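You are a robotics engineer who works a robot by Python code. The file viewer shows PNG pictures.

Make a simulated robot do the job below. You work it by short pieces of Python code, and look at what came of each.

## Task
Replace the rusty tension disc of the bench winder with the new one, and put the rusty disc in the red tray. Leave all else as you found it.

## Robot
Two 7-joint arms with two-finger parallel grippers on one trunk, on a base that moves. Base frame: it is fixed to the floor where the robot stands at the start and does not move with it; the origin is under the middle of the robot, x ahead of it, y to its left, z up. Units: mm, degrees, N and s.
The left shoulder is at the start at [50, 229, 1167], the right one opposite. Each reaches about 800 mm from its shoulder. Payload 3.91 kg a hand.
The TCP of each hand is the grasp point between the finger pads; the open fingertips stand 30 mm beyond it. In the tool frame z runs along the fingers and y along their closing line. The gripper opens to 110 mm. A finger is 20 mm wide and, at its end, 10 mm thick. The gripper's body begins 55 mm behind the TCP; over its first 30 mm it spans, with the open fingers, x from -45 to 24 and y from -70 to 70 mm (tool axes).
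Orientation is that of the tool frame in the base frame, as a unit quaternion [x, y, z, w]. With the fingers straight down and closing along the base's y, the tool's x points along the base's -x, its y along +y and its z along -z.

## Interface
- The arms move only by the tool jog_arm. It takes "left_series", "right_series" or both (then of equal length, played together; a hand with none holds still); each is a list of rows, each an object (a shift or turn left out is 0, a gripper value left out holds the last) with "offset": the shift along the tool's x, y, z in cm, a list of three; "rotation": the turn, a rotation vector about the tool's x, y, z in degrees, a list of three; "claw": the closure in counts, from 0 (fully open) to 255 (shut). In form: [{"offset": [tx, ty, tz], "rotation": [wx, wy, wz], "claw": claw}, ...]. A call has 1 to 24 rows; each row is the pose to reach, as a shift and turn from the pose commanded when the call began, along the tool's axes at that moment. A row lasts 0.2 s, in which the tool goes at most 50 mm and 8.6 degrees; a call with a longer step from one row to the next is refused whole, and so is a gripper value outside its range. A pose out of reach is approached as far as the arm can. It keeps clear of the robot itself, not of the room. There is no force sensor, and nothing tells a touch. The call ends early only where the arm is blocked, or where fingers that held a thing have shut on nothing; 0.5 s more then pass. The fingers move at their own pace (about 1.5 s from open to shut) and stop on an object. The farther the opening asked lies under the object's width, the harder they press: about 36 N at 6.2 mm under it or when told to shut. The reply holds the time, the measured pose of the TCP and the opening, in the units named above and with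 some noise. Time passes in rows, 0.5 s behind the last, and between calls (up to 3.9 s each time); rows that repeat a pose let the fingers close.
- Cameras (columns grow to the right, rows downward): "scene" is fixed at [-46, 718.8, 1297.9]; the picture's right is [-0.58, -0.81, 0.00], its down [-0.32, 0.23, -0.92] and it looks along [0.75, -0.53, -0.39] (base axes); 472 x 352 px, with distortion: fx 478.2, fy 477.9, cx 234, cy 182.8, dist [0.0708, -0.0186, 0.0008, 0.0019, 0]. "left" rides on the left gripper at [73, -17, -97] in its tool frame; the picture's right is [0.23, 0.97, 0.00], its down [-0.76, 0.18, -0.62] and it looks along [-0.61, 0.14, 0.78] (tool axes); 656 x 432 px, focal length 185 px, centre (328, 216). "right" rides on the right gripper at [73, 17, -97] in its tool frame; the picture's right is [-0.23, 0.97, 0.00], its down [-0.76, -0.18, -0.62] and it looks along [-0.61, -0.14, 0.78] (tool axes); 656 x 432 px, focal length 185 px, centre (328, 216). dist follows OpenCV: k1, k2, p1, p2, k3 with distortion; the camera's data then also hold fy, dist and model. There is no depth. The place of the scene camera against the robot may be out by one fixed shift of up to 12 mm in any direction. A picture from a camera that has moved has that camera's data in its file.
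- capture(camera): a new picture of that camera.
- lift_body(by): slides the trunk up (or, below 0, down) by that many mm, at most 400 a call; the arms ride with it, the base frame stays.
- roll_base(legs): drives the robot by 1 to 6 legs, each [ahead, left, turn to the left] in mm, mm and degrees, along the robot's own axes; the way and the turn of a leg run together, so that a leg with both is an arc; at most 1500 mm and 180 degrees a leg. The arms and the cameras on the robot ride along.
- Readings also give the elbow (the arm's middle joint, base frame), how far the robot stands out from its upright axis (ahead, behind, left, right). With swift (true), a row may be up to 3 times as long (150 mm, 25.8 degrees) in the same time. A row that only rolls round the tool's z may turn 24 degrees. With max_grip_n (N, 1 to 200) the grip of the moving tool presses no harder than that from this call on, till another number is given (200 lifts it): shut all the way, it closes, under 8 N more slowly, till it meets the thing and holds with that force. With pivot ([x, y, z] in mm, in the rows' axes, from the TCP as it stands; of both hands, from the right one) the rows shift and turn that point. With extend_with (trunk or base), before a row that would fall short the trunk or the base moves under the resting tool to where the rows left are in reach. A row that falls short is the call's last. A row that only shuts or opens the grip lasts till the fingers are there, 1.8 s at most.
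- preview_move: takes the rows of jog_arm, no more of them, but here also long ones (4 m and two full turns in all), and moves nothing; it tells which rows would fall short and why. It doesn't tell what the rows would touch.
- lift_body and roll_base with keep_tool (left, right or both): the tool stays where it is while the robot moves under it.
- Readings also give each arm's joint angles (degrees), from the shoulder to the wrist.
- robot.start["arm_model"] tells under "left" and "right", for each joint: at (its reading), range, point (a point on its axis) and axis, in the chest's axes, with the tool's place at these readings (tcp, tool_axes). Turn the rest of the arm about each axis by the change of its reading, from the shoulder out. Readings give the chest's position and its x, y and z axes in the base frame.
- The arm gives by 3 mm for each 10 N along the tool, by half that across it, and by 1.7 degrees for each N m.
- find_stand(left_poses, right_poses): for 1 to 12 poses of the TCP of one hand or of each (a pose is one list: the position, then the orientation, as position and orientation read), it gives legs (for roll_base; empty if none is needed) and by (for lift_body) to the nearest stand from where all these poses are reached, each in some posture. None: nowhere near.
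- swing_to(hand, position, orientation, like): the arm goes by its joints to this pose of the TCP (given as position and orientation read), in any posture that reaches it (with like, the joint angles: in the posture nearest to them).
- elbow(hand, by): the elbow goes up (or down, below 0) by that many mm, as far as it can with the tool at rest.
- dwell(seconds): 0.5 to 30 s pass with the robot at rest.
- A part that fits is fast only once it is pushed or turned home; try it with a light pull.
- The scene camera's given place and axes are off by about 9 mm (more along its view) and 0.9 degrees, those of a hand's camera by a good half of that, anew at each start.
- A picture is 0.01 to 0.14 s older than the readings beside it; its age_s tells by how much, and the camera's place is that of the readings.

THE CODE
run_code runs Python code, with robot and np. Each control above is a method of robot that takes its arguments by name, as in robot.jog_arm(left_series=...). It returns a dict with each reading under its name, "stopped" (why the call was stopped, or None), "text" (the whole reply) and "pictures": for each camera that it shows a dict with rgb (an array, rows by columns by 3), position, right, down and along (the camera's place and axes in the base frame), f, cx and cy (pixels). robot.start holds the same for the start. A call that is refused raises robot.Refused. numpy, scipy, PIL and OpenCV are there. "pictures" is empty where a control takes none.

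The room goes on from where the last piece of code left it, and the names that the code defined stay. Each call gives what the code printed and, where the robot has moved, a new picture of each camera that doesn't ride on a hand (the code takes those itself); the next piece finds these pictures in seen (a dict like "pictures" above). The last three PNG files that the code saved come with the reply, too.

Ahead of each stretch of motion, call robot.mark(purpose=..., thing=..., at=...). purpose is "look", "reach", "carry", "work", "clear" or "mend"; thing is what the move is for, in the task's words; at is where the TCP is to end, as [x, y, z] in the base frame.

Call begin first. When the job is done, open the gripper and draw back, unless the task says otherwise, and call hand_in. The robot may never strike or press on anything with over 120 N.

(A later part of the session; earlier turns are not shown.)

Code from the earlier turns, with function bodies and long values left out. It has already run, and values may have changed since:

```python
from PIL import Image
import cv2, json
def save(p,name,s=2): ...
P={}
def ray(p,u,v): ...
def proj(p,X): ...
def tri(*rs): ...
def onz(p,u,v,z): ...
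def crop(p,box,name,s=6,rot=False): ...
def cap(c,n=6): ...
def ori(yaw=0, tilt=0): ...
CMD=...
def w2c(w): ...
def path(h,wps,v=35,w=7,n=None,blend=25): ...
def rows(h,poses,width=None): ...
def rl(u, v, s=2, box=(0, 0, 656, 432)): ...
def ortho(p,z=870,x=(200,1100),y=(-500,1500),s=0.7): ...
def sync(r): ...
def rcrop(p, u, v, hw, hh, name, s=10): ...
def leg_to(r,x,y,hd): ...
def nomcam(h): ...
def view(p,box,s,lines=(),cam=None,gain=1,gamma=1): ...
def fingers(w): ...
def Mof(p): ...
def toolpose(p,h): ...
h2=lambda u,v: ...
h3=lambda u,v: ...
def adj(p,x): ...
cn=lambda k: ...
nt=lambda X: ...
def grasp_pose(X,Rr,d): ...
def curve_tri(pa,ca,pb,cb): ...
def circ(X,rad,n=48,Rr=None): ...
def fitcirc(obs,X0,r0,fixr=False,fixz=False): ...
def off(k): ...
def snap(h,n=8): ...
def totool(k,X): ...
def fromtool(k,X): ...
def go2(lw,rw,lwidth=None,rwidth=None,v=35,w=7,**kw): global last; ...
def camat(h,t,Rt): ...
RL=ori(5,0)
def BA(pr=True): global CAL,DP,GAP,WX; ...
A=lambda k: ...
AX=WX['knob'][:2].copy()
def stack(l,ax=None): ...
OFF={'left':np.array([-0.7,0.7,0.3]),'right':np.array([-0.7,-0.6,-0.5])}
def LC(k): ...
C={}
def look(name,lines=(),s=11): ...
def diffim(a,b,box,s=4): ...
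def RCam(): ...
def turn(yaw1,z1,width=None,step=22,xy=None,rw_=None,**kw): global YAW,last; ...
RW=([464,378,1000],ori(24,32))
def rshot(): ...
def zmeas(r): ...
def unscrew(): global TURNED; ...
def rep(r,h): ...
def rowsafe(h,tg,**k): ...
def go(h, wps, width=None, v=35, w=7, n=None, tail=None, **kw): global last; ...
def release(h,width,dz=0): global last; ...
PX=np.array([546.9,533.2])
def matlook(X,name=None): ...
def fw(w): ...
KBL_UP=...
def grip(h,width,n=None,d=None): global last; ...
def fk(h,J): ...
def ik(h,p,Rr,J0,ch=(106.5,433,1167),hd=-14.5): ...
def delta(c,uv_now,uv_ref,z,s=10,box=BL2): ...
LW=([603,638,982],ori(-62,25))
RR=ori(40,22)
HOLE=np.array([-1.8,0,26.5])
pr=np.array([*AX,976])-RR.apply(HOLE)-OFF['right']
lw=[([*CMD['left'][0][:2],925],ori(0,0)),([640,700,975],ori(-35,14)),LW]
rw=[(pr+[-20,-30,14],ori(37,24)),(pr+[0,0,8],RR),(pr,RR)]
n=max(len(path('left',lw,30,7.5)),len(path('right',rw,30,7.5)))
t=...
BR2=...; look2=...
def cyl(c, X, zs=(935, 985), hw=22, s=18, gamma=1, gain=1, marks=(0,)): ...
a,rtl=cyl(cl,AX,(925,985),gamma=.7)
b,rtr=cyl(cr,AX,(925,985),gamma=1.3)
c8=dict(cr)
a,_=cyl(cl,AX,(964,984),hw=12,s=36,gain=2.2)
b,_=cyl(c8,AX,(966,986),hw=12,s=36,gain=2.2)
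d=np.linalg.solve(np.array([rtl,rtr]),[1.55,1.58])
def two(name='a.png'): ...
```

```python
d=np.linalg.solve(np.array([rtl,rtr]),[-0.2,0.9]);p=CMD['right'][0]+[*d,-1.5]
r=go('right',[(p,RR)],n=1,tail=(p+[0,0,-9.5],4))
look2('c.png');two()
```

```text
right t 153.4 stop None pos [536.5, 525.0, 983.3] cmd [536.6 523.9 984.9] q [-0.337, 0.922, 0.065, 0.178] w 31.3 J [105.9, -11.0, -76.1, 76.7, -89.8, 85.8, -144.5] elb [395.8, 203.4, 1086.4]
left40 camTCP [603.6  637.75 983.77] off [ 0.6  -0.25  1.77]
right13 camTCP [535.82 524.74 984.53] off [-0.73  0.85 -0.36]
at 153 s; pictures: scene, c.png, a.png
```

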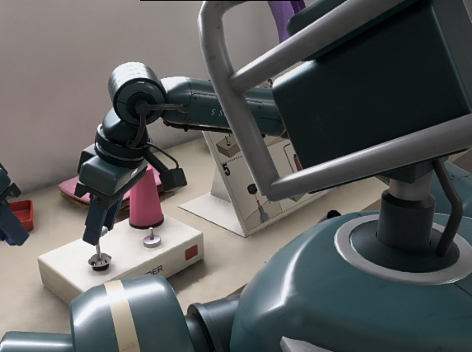

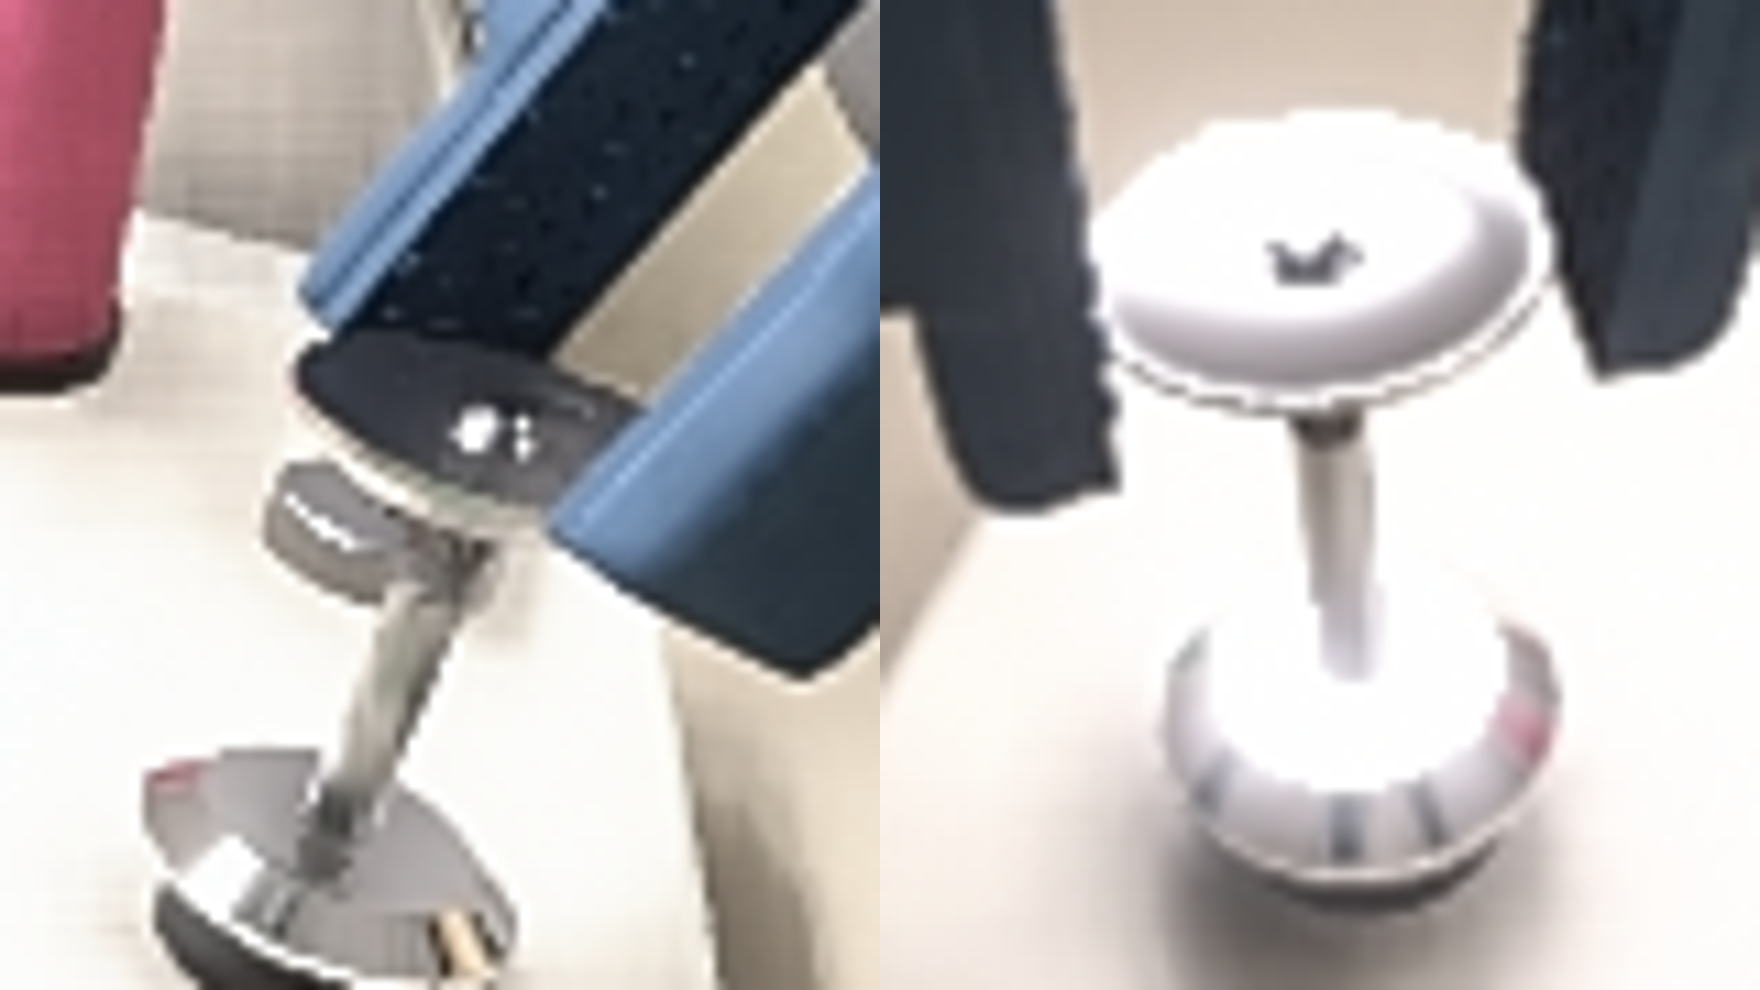

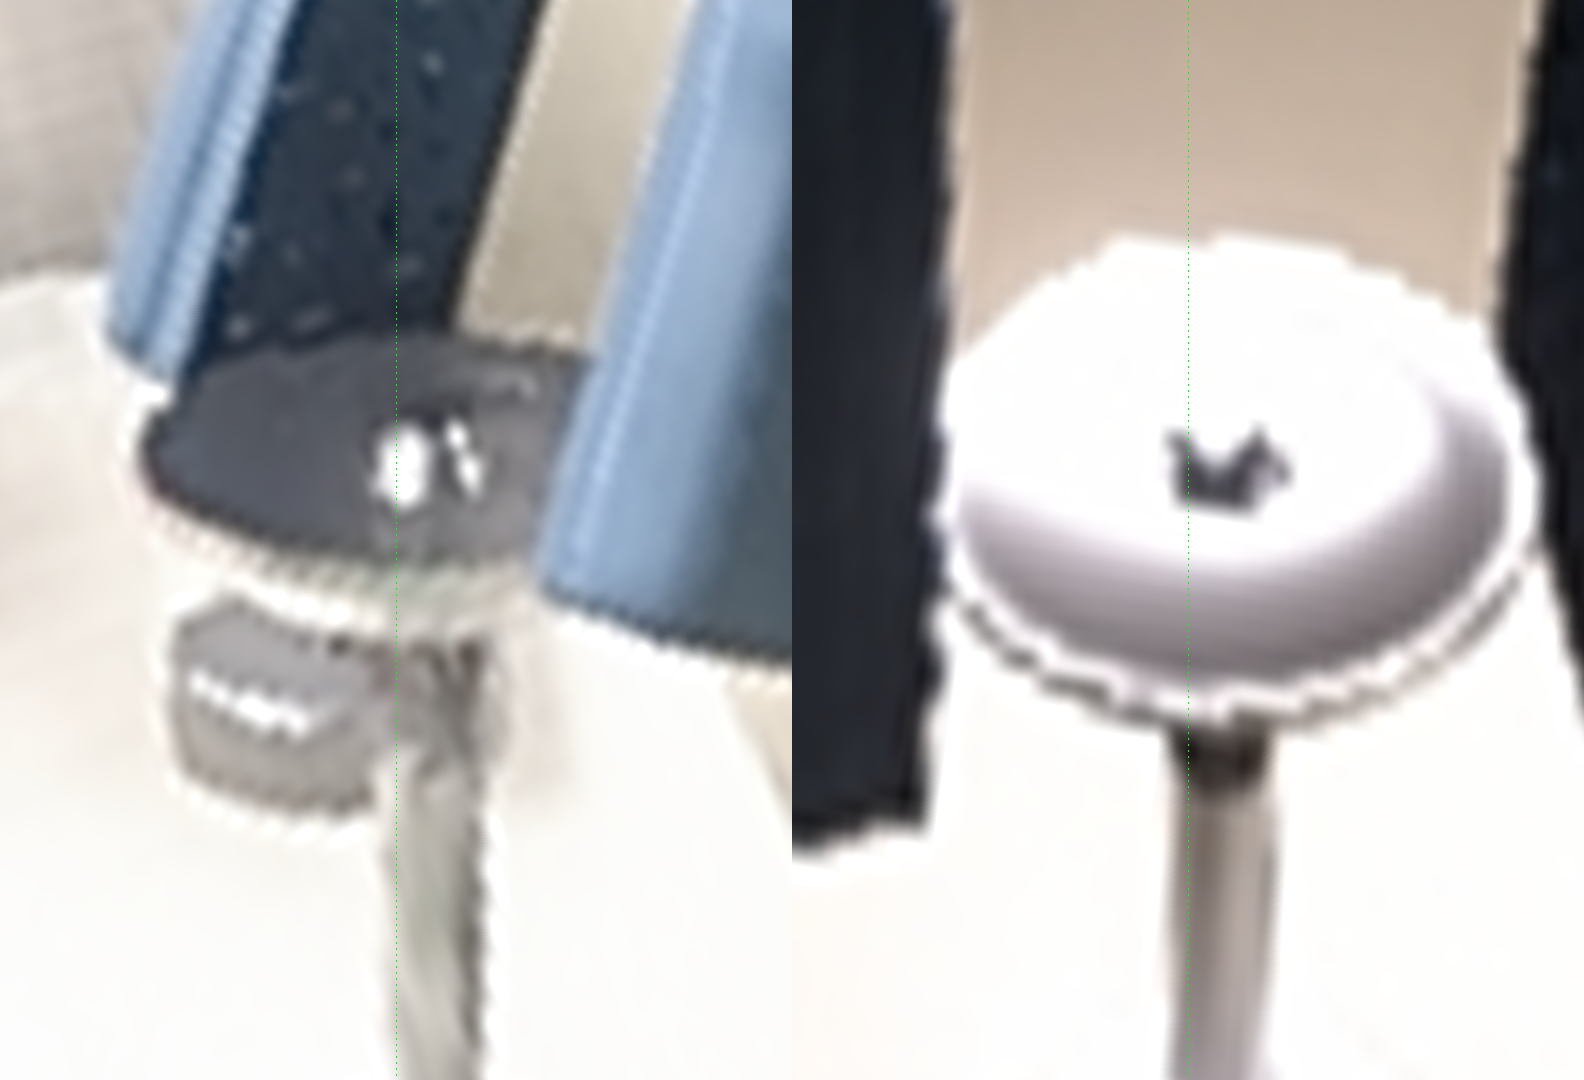

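```python
r=go('right',[([*CMD['right'][0][:2],948.0],RR)],v=7)
look2('c.png',stack([(923.3,16.3),(913.5,16.3)],AX+[-1,-1.5]))
a,_=cyl(cl,AX,(895,955),gamma=.7);b,_=cyl(cr,AX,(895,955),gamma=1.3);Image.fromarray(np.hstack([a,b])).save('a.png')
```

```text
right t 155.1 stop None pos [536.1, 524.0, 948.4] cmd [536.6 523.9 948. ] q [-0.336, 0.922, 0.068, 0.179] w 31.3 J [102.4, -9.8, -79.3, 80.4, -92.4, 82.5, -142.6] elb [398.0, 194.1, 1067.0]
left41 camTCP [603.61 637.94 983.7 ] off [ 0.61 -0.06  1.7 ]
right14 camTCP [535.39 524.54 947.32] off [-1.16  0.65 -0.68]
at 155 s; pictures: scene, c.png, a.png
```

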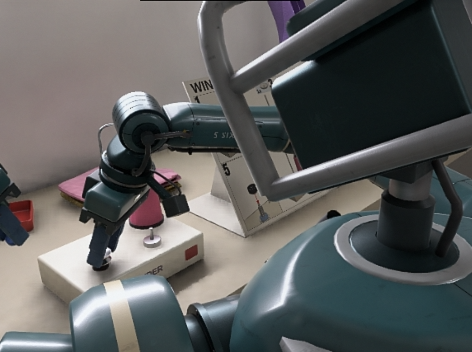

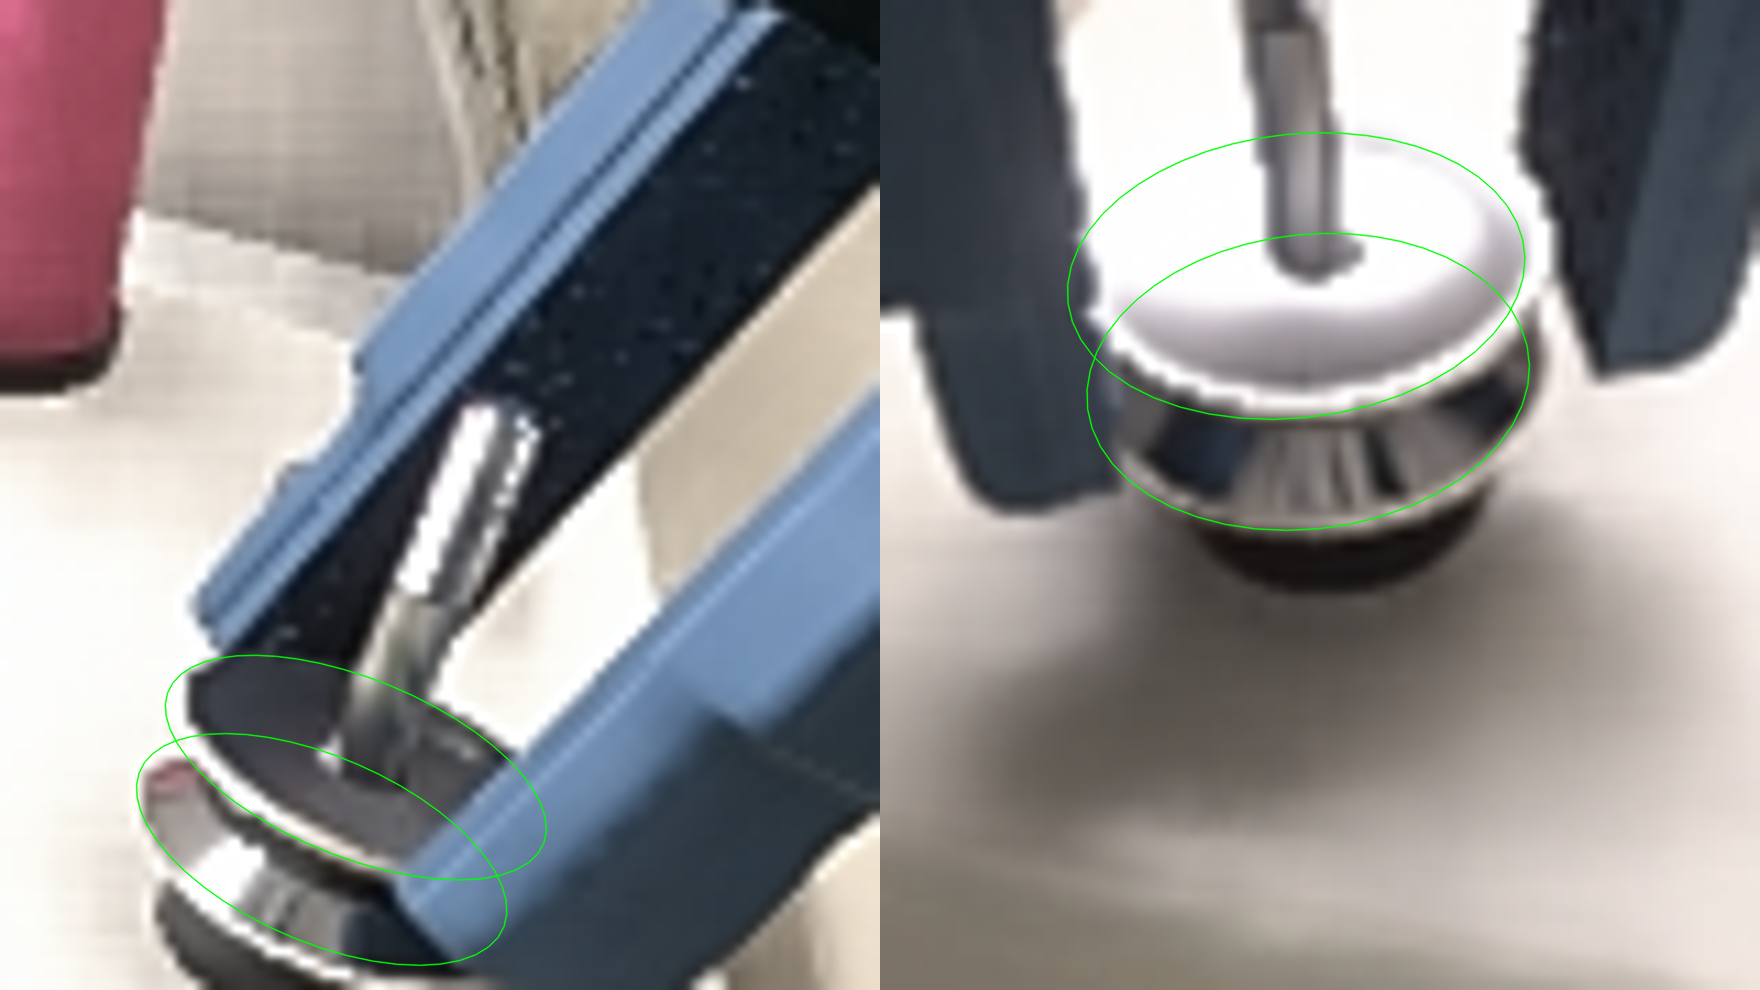

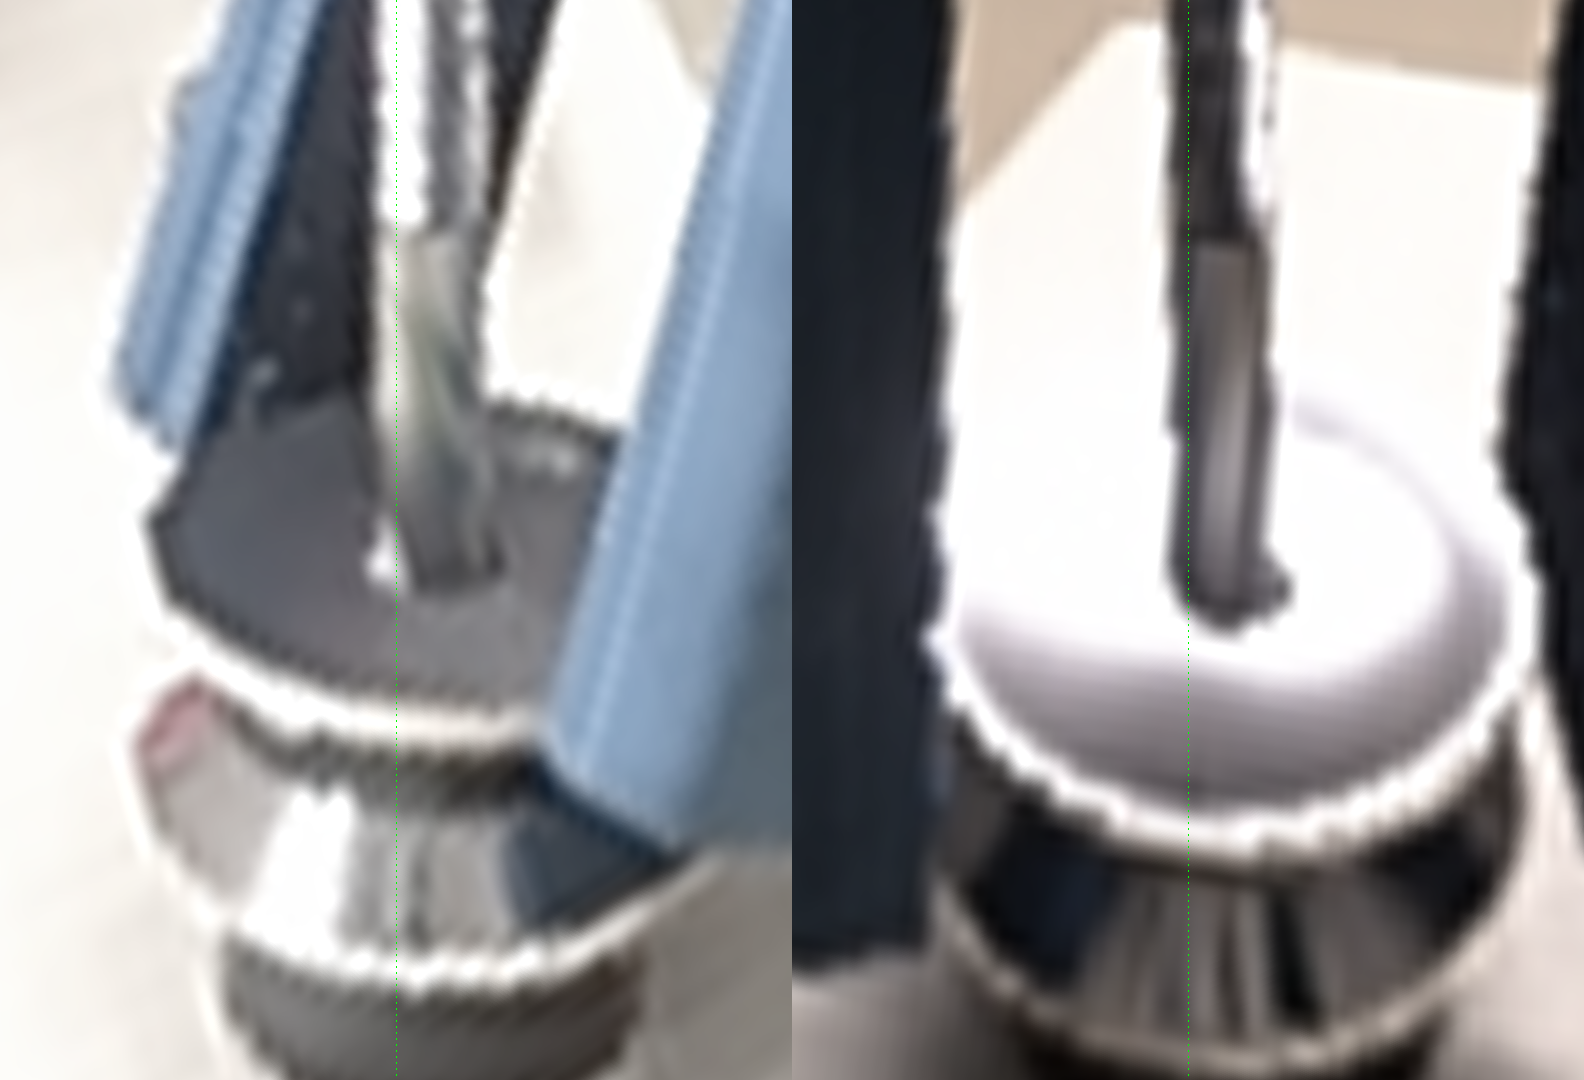

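```python
robot.mark(purpose='work',thing='new tension disc',at=[*CMD['right'][0][:2],945])
r=go('right',[([*CMD['right'][0][:2],945.0],RR)],n=2)
look2('c.png');a,_=cyl(cl,AX,(895,945),gamma=.7,s=14);a2,_=cyl(cr,AX,(895,945),s=14)
robot.mark(purpose='clear',thing='new tension disc',at=[470,385,1000])
r=release('right',46,1.0)
look2('c.png');b,_=cyl(cl,AX,(895,945),gamma=.7,s=14);b2,_=cyl(cr,AX,(895,945),s=14)
Image.fromarray(np.vstack([np.hstack([a,b]),np.hstack([a2,b2])])).save('a.png')
```

```text
right t 155.6 stop None pos [536.0, 524.2, 947.1] cmd [536.6 523.9 945. ] q [-0.336, 0.922, 0.067, 0.181] w 31.3 J [102.3, -9.9, -79.5, 80.6, -92.7, 82.4, -142.3] elb [400.7, 191.3, 1064.5]
left42 camTCP [603.6  637.73 983.79] off [ 0.6  -0.27  1.79]
right15 camTCP [534.76 524.74 946.37] off [-1.79  0.85  1.37]
right t 156.3 stop None pos [536.9, 522.5, 944.4] cmd [536.6 523.9 946. ] q [-0.336, 0.923, 0.065, 0.177] w 46.4 J [102.3, -9.8, -79.6, 80.5, -92.5, 82.7, -142.5] elb [399.8, 193.1, 1063.7]
left43 camTCP [603.59 637.74 983.67] off [ 0.59 -0.26  1.67]
right16 camTCP [535.74 523.44 943.73] off [-0.82 -0.45 -2.27]
at 156 s; pictures: scene, c.png, a.png
```

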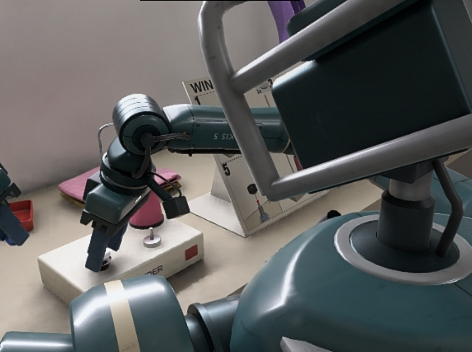

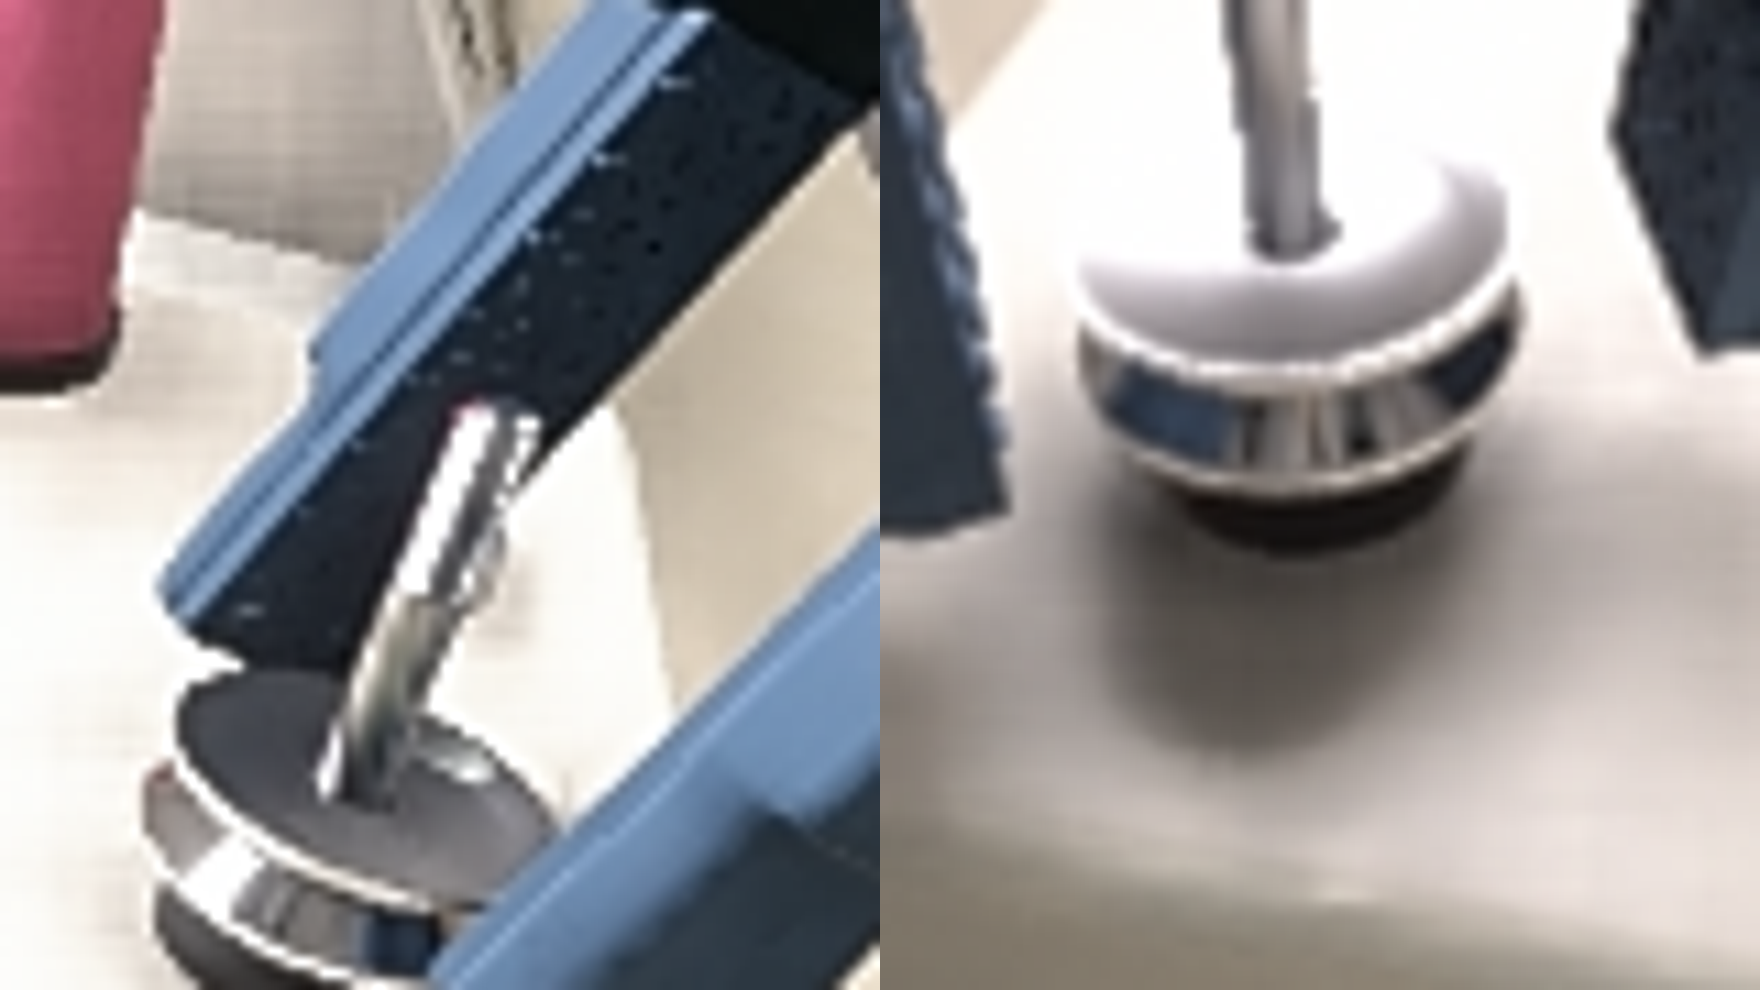

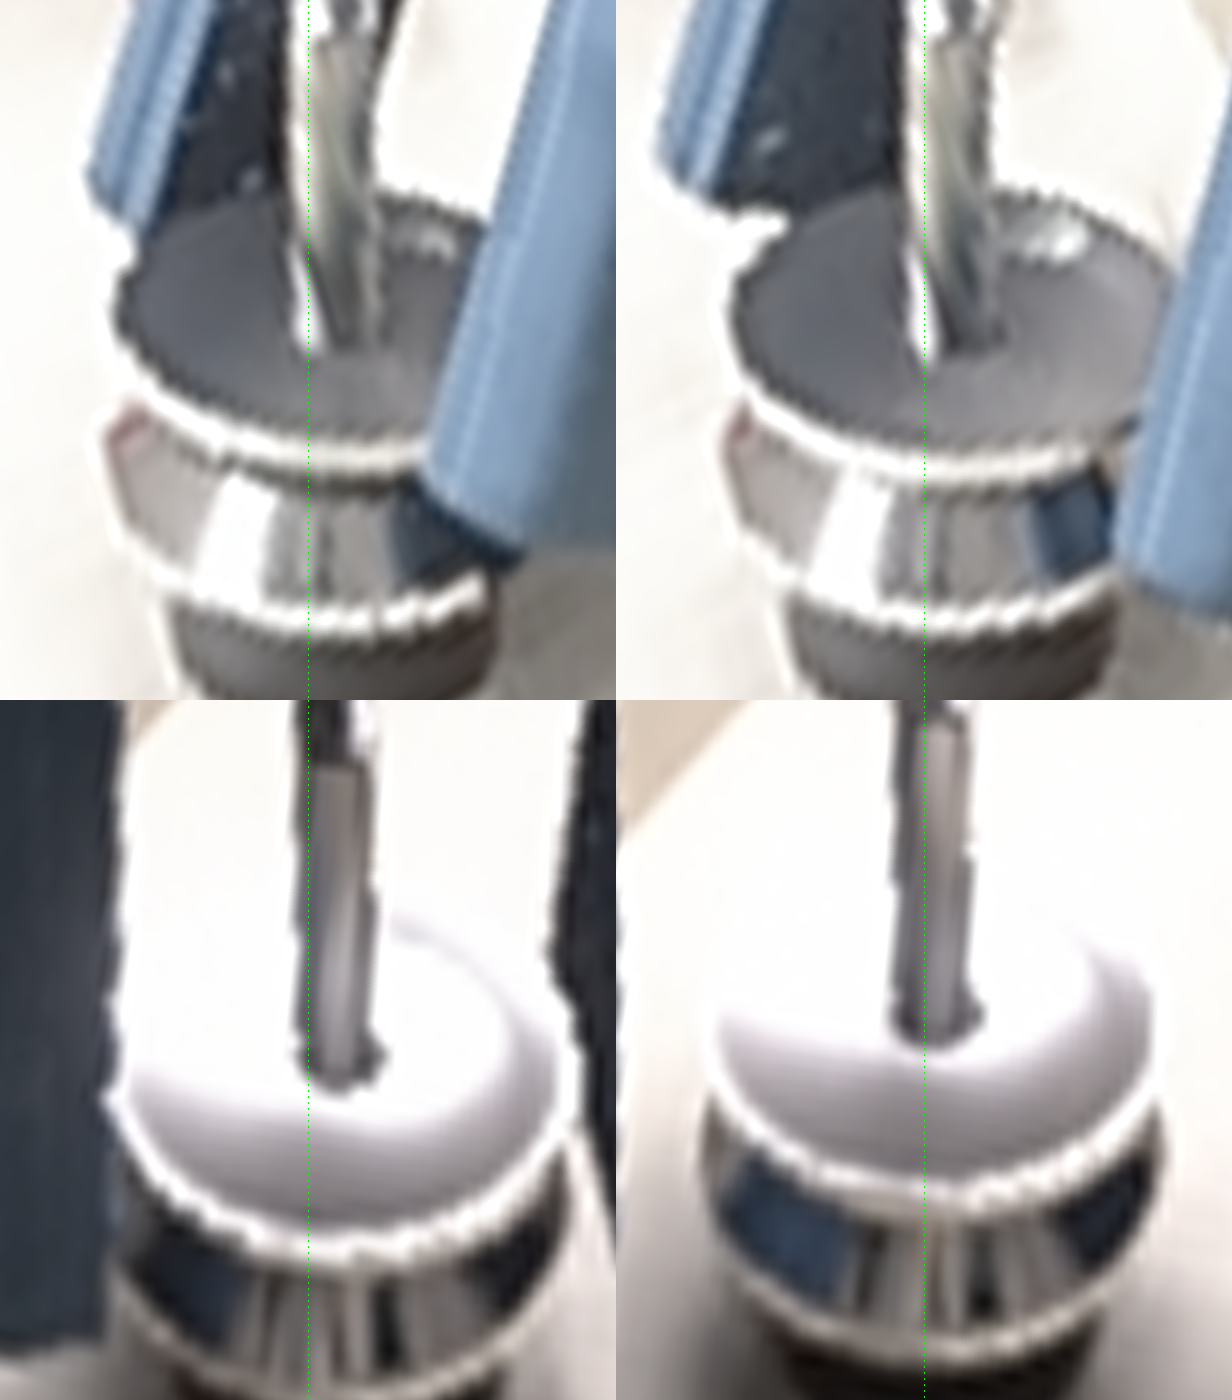

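```python
p=CMD['right'][0].copy()
prs=path('right',[(p+[-14,-12,48],RR),(p+[-35,-45,62],ori(36,25)),RW],v=28,w=7)
pls=path('left',[([570,580,1008],ori(-22,10)),([*PX,1008],RL),([*PX,1000],RL)],v=28,w=7.5)
dl=4;n=max(len(prs),len(pls)+dl)
prs+=[prs[-1]]*(n-len(prs));pls=[tuple(CMD['left'])]*(n-len(pls))+pls
rr=rows('right',prs)
for d_ in rr[5:]:d_['claw']=w2c(30)
rl_=rows('left',pls)
t=robot.preview_move(left_series=rl_,right_series=rr)['text'];print(n,t)
if t.startswith('every'):
    robot.mark(purpose='carry',thing='blue ring',at=[*PX,955])
    r=last=robot.jog_arm(left_series=rl_,right_series=rr);CMD['left']=list(pls[-1]);CMD['right']=list(prs[-1]);rep(r,'left');rep(r,'right');YAW=5
    def three(name,zs=(915,985),ref=None):
        global cl,cr,cs_,RTS
        k=look('c.png');cl=C[k];cr=C['r'+k];cs_=adj(cap('scene',8),CAL['scene']);C['s'+k]=cs_
        out=[cyl(c,AX,zs,hw=19,s=14,gamma=g) for c,g in [(cl,.9),(cr,.8),(cs_,.7)]];RTS=np.array([o[1] for o in out])
        Image.fromarray(np.hstack([o[0] for o in out])).save(name)
        if ref:Image.fromarray(np.hstack([cyl(C[ref],AX,zs,hw=19,s=14,gamma=.9)[0],cyl(C['r'+ref],AX,zs,hw=19,s=14,gamma=.8)[0]])).save('b.png')
        return k
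    three('a.png',ref=KBL_UP);print(RTS)
```

```text
17 every row is in reach
left t 160.0 stop None pos [548.0, 535.5, 999.7] cmd [ 546.9  533.2 1000. ] q [-0.041, 0.999, 0.0, -0.002] w 23.1 J [-32.6, 138.0, 52.3, 105.5, 129.6, -86.8, 67.7] elb [397.5, 798.9, 1196.3]
right t 160.0 stop None pos [464.4, 378.6, 998.1] cmd [ 464.  378. 1000.] q [-0.199, 0.94, 0.055, 0.27] w 31.1 J [106.7, 19.0, -72.6, 118.1, -93.8, 87.9, -116.8] elb [354.2, 46.2, 1092.2]
left44 camTCP [ 548.09  535.31 1002.4 ] off [1.19 2.11 2.4 ]
[[ 0.35047132 -0.93657346]
 [ 0.69448869 -0.71950362]
 [-0.29242039 -0.95628987]]
at 160 s; pictures: scene, c.png, a.png, b.png
```

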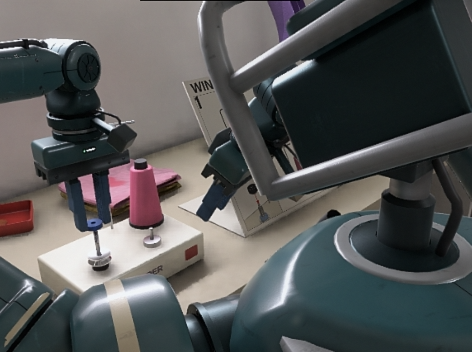

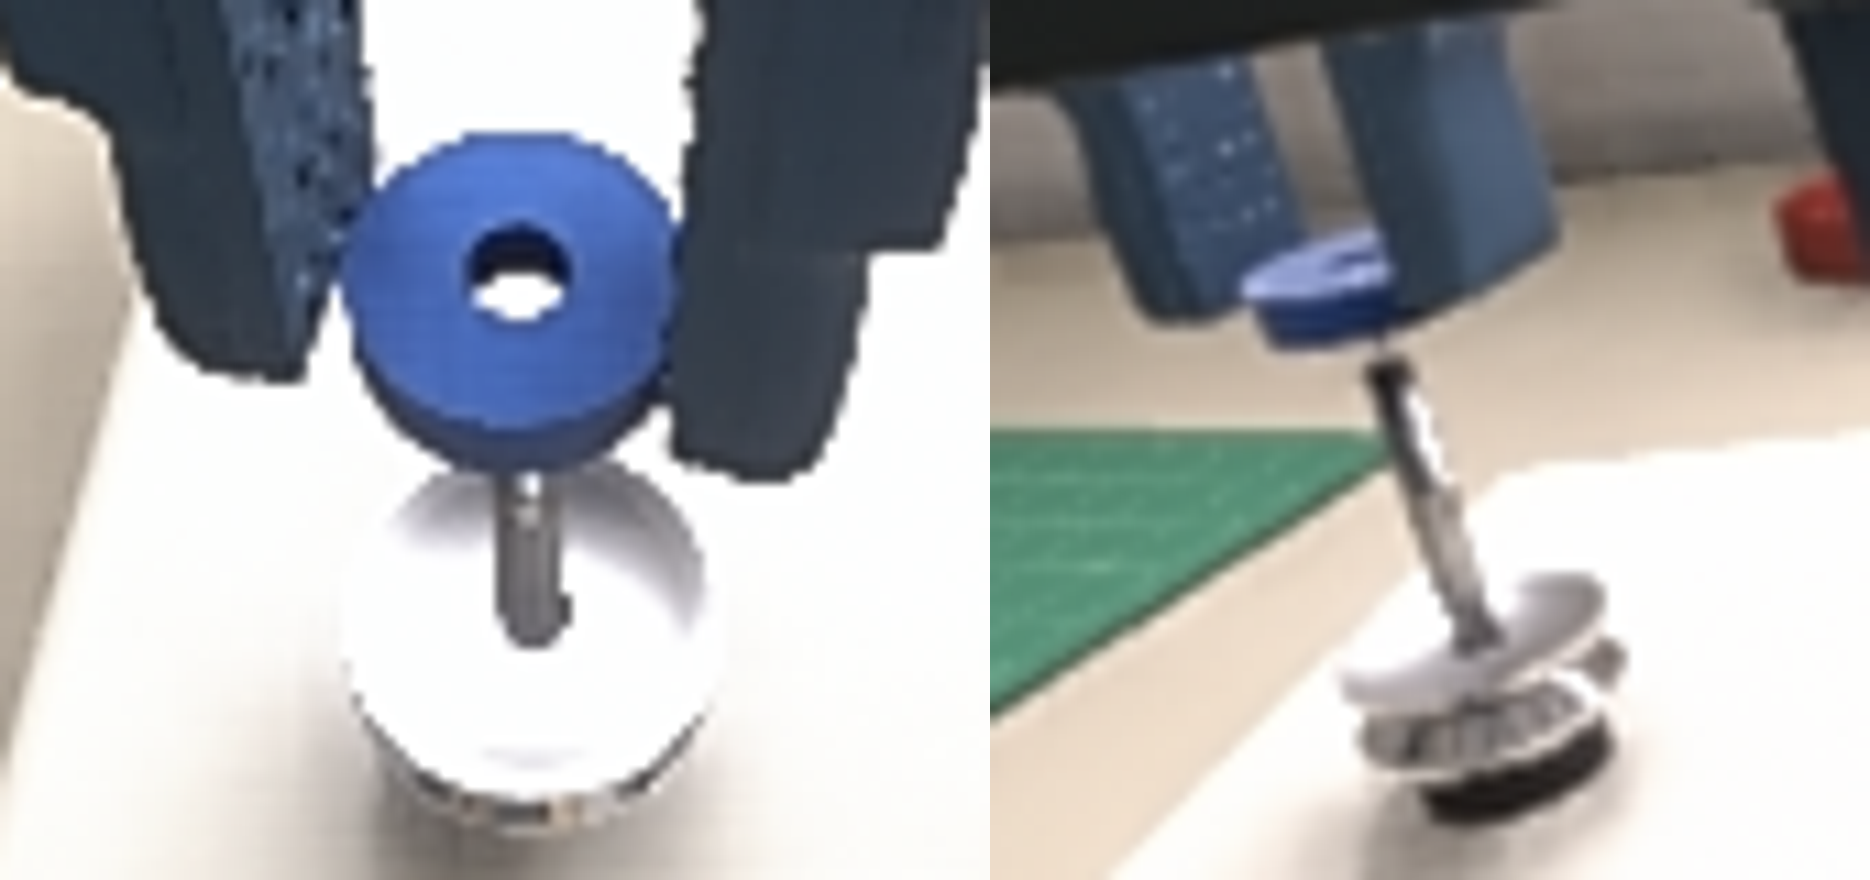

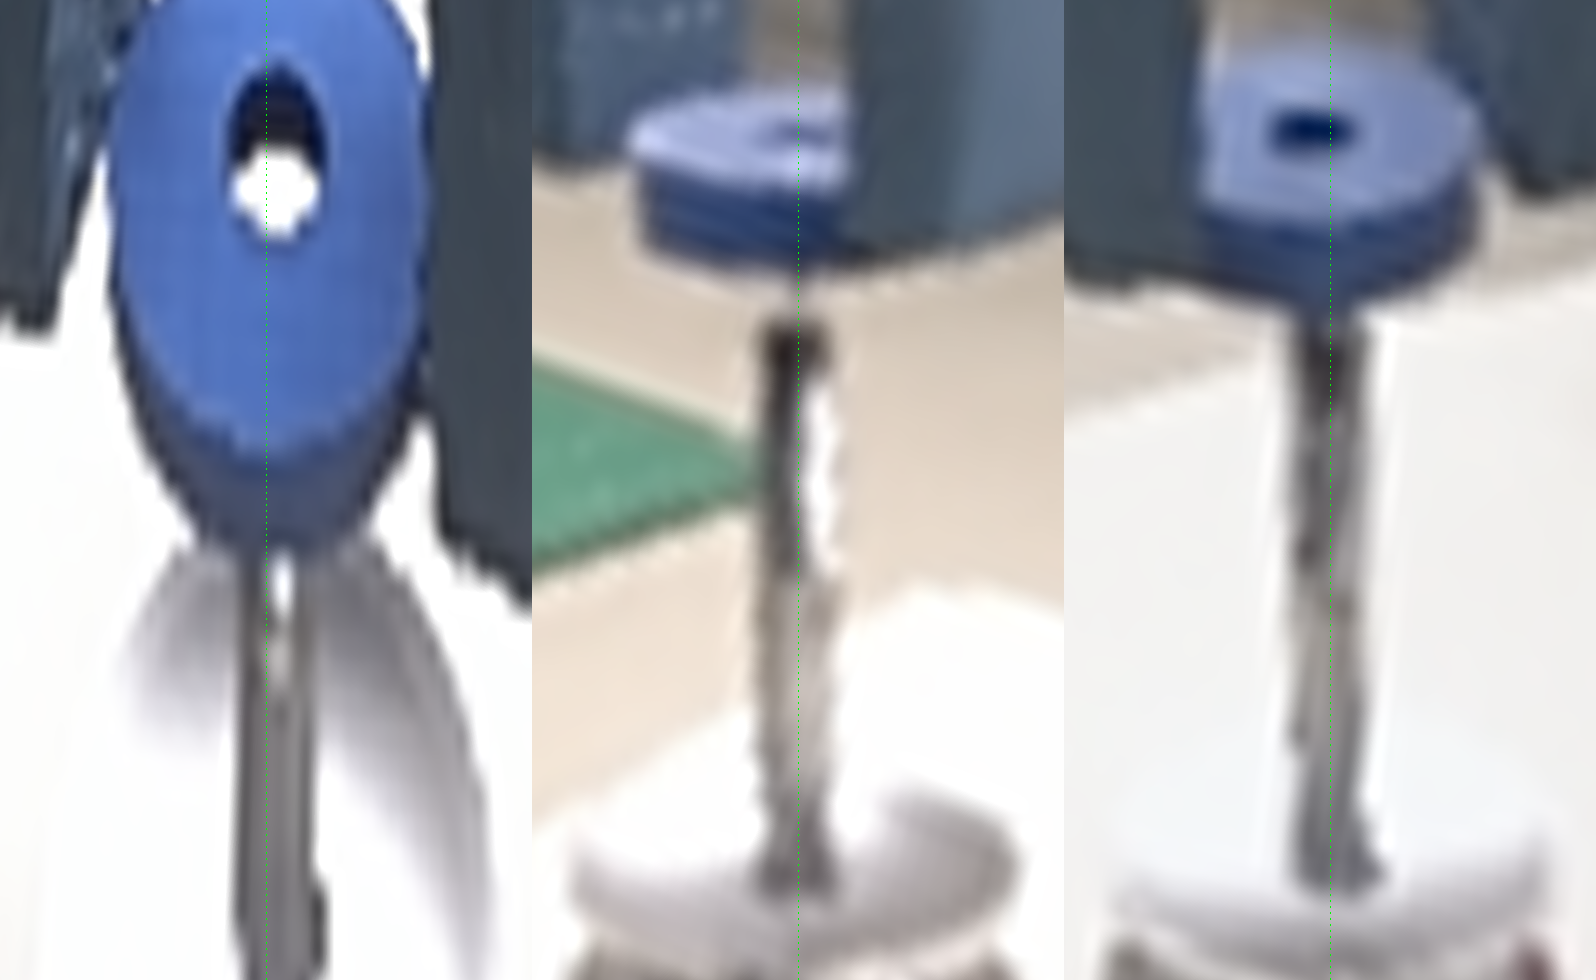

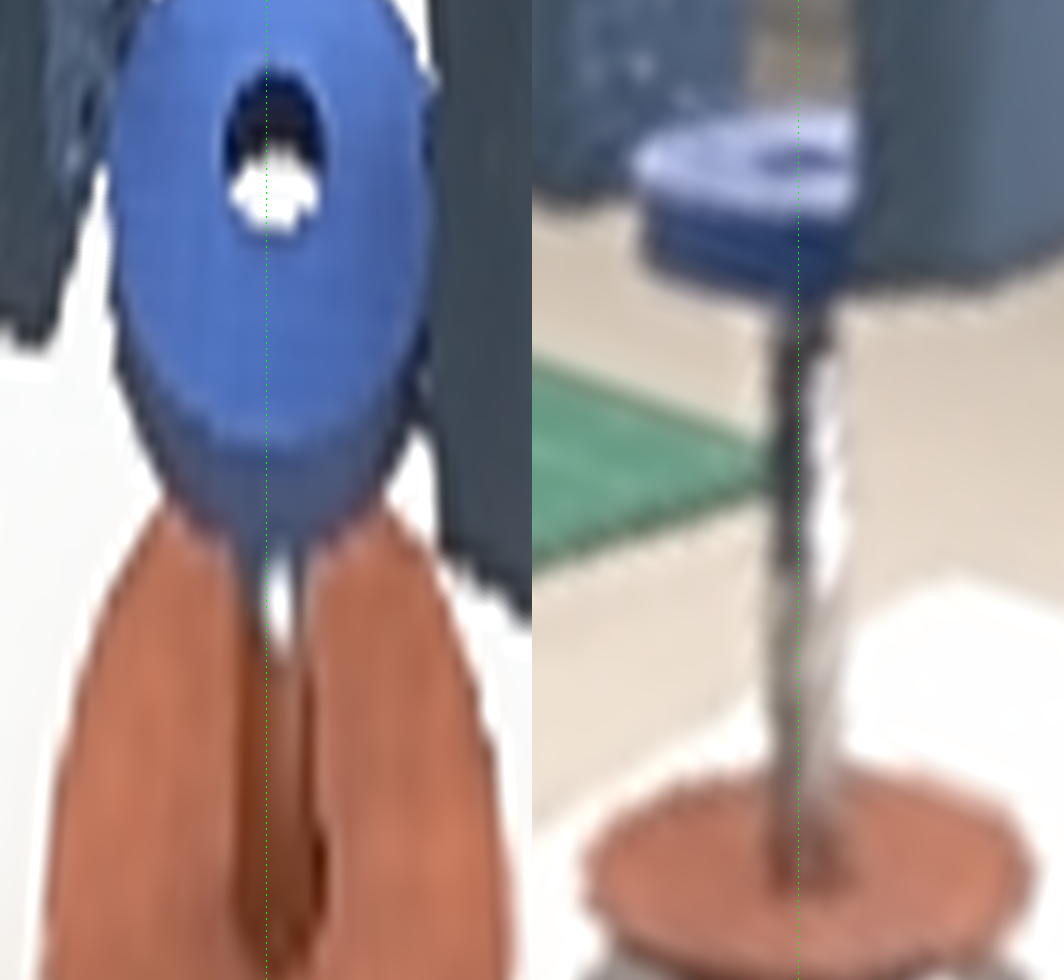

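```python
d=np.linalg.lstsq(RTS,[0,-0.45,1.15],rcond=None)[0];print(d,RTS@d)
PX2=PX+d
r=go('left',[([*PX2,996],RL)],n=2,tail=([*PX2,986],4))
three('a.png')
```

```text
[-1.48629057 -0.68888601] [ 0.12429013 -0.53655602  1.09339638]
left t 161.7 stop None pos [546.5, 533.0, 986.1] cmd [545.4 532.5 986. ] q [-0.041, 0.999, -0.001, -0.002] w 23.1 J [-33.4, 137.8, 51.5, 107.3, 128.6, -84.6, 68.5] elb [401.8, 793.2, 1192.4]
left45 camTCP [545.12 534.72 986.72] off [-0.29  2.21  0.72]
at 162 s; pictures: scene, c.png, a.png
```

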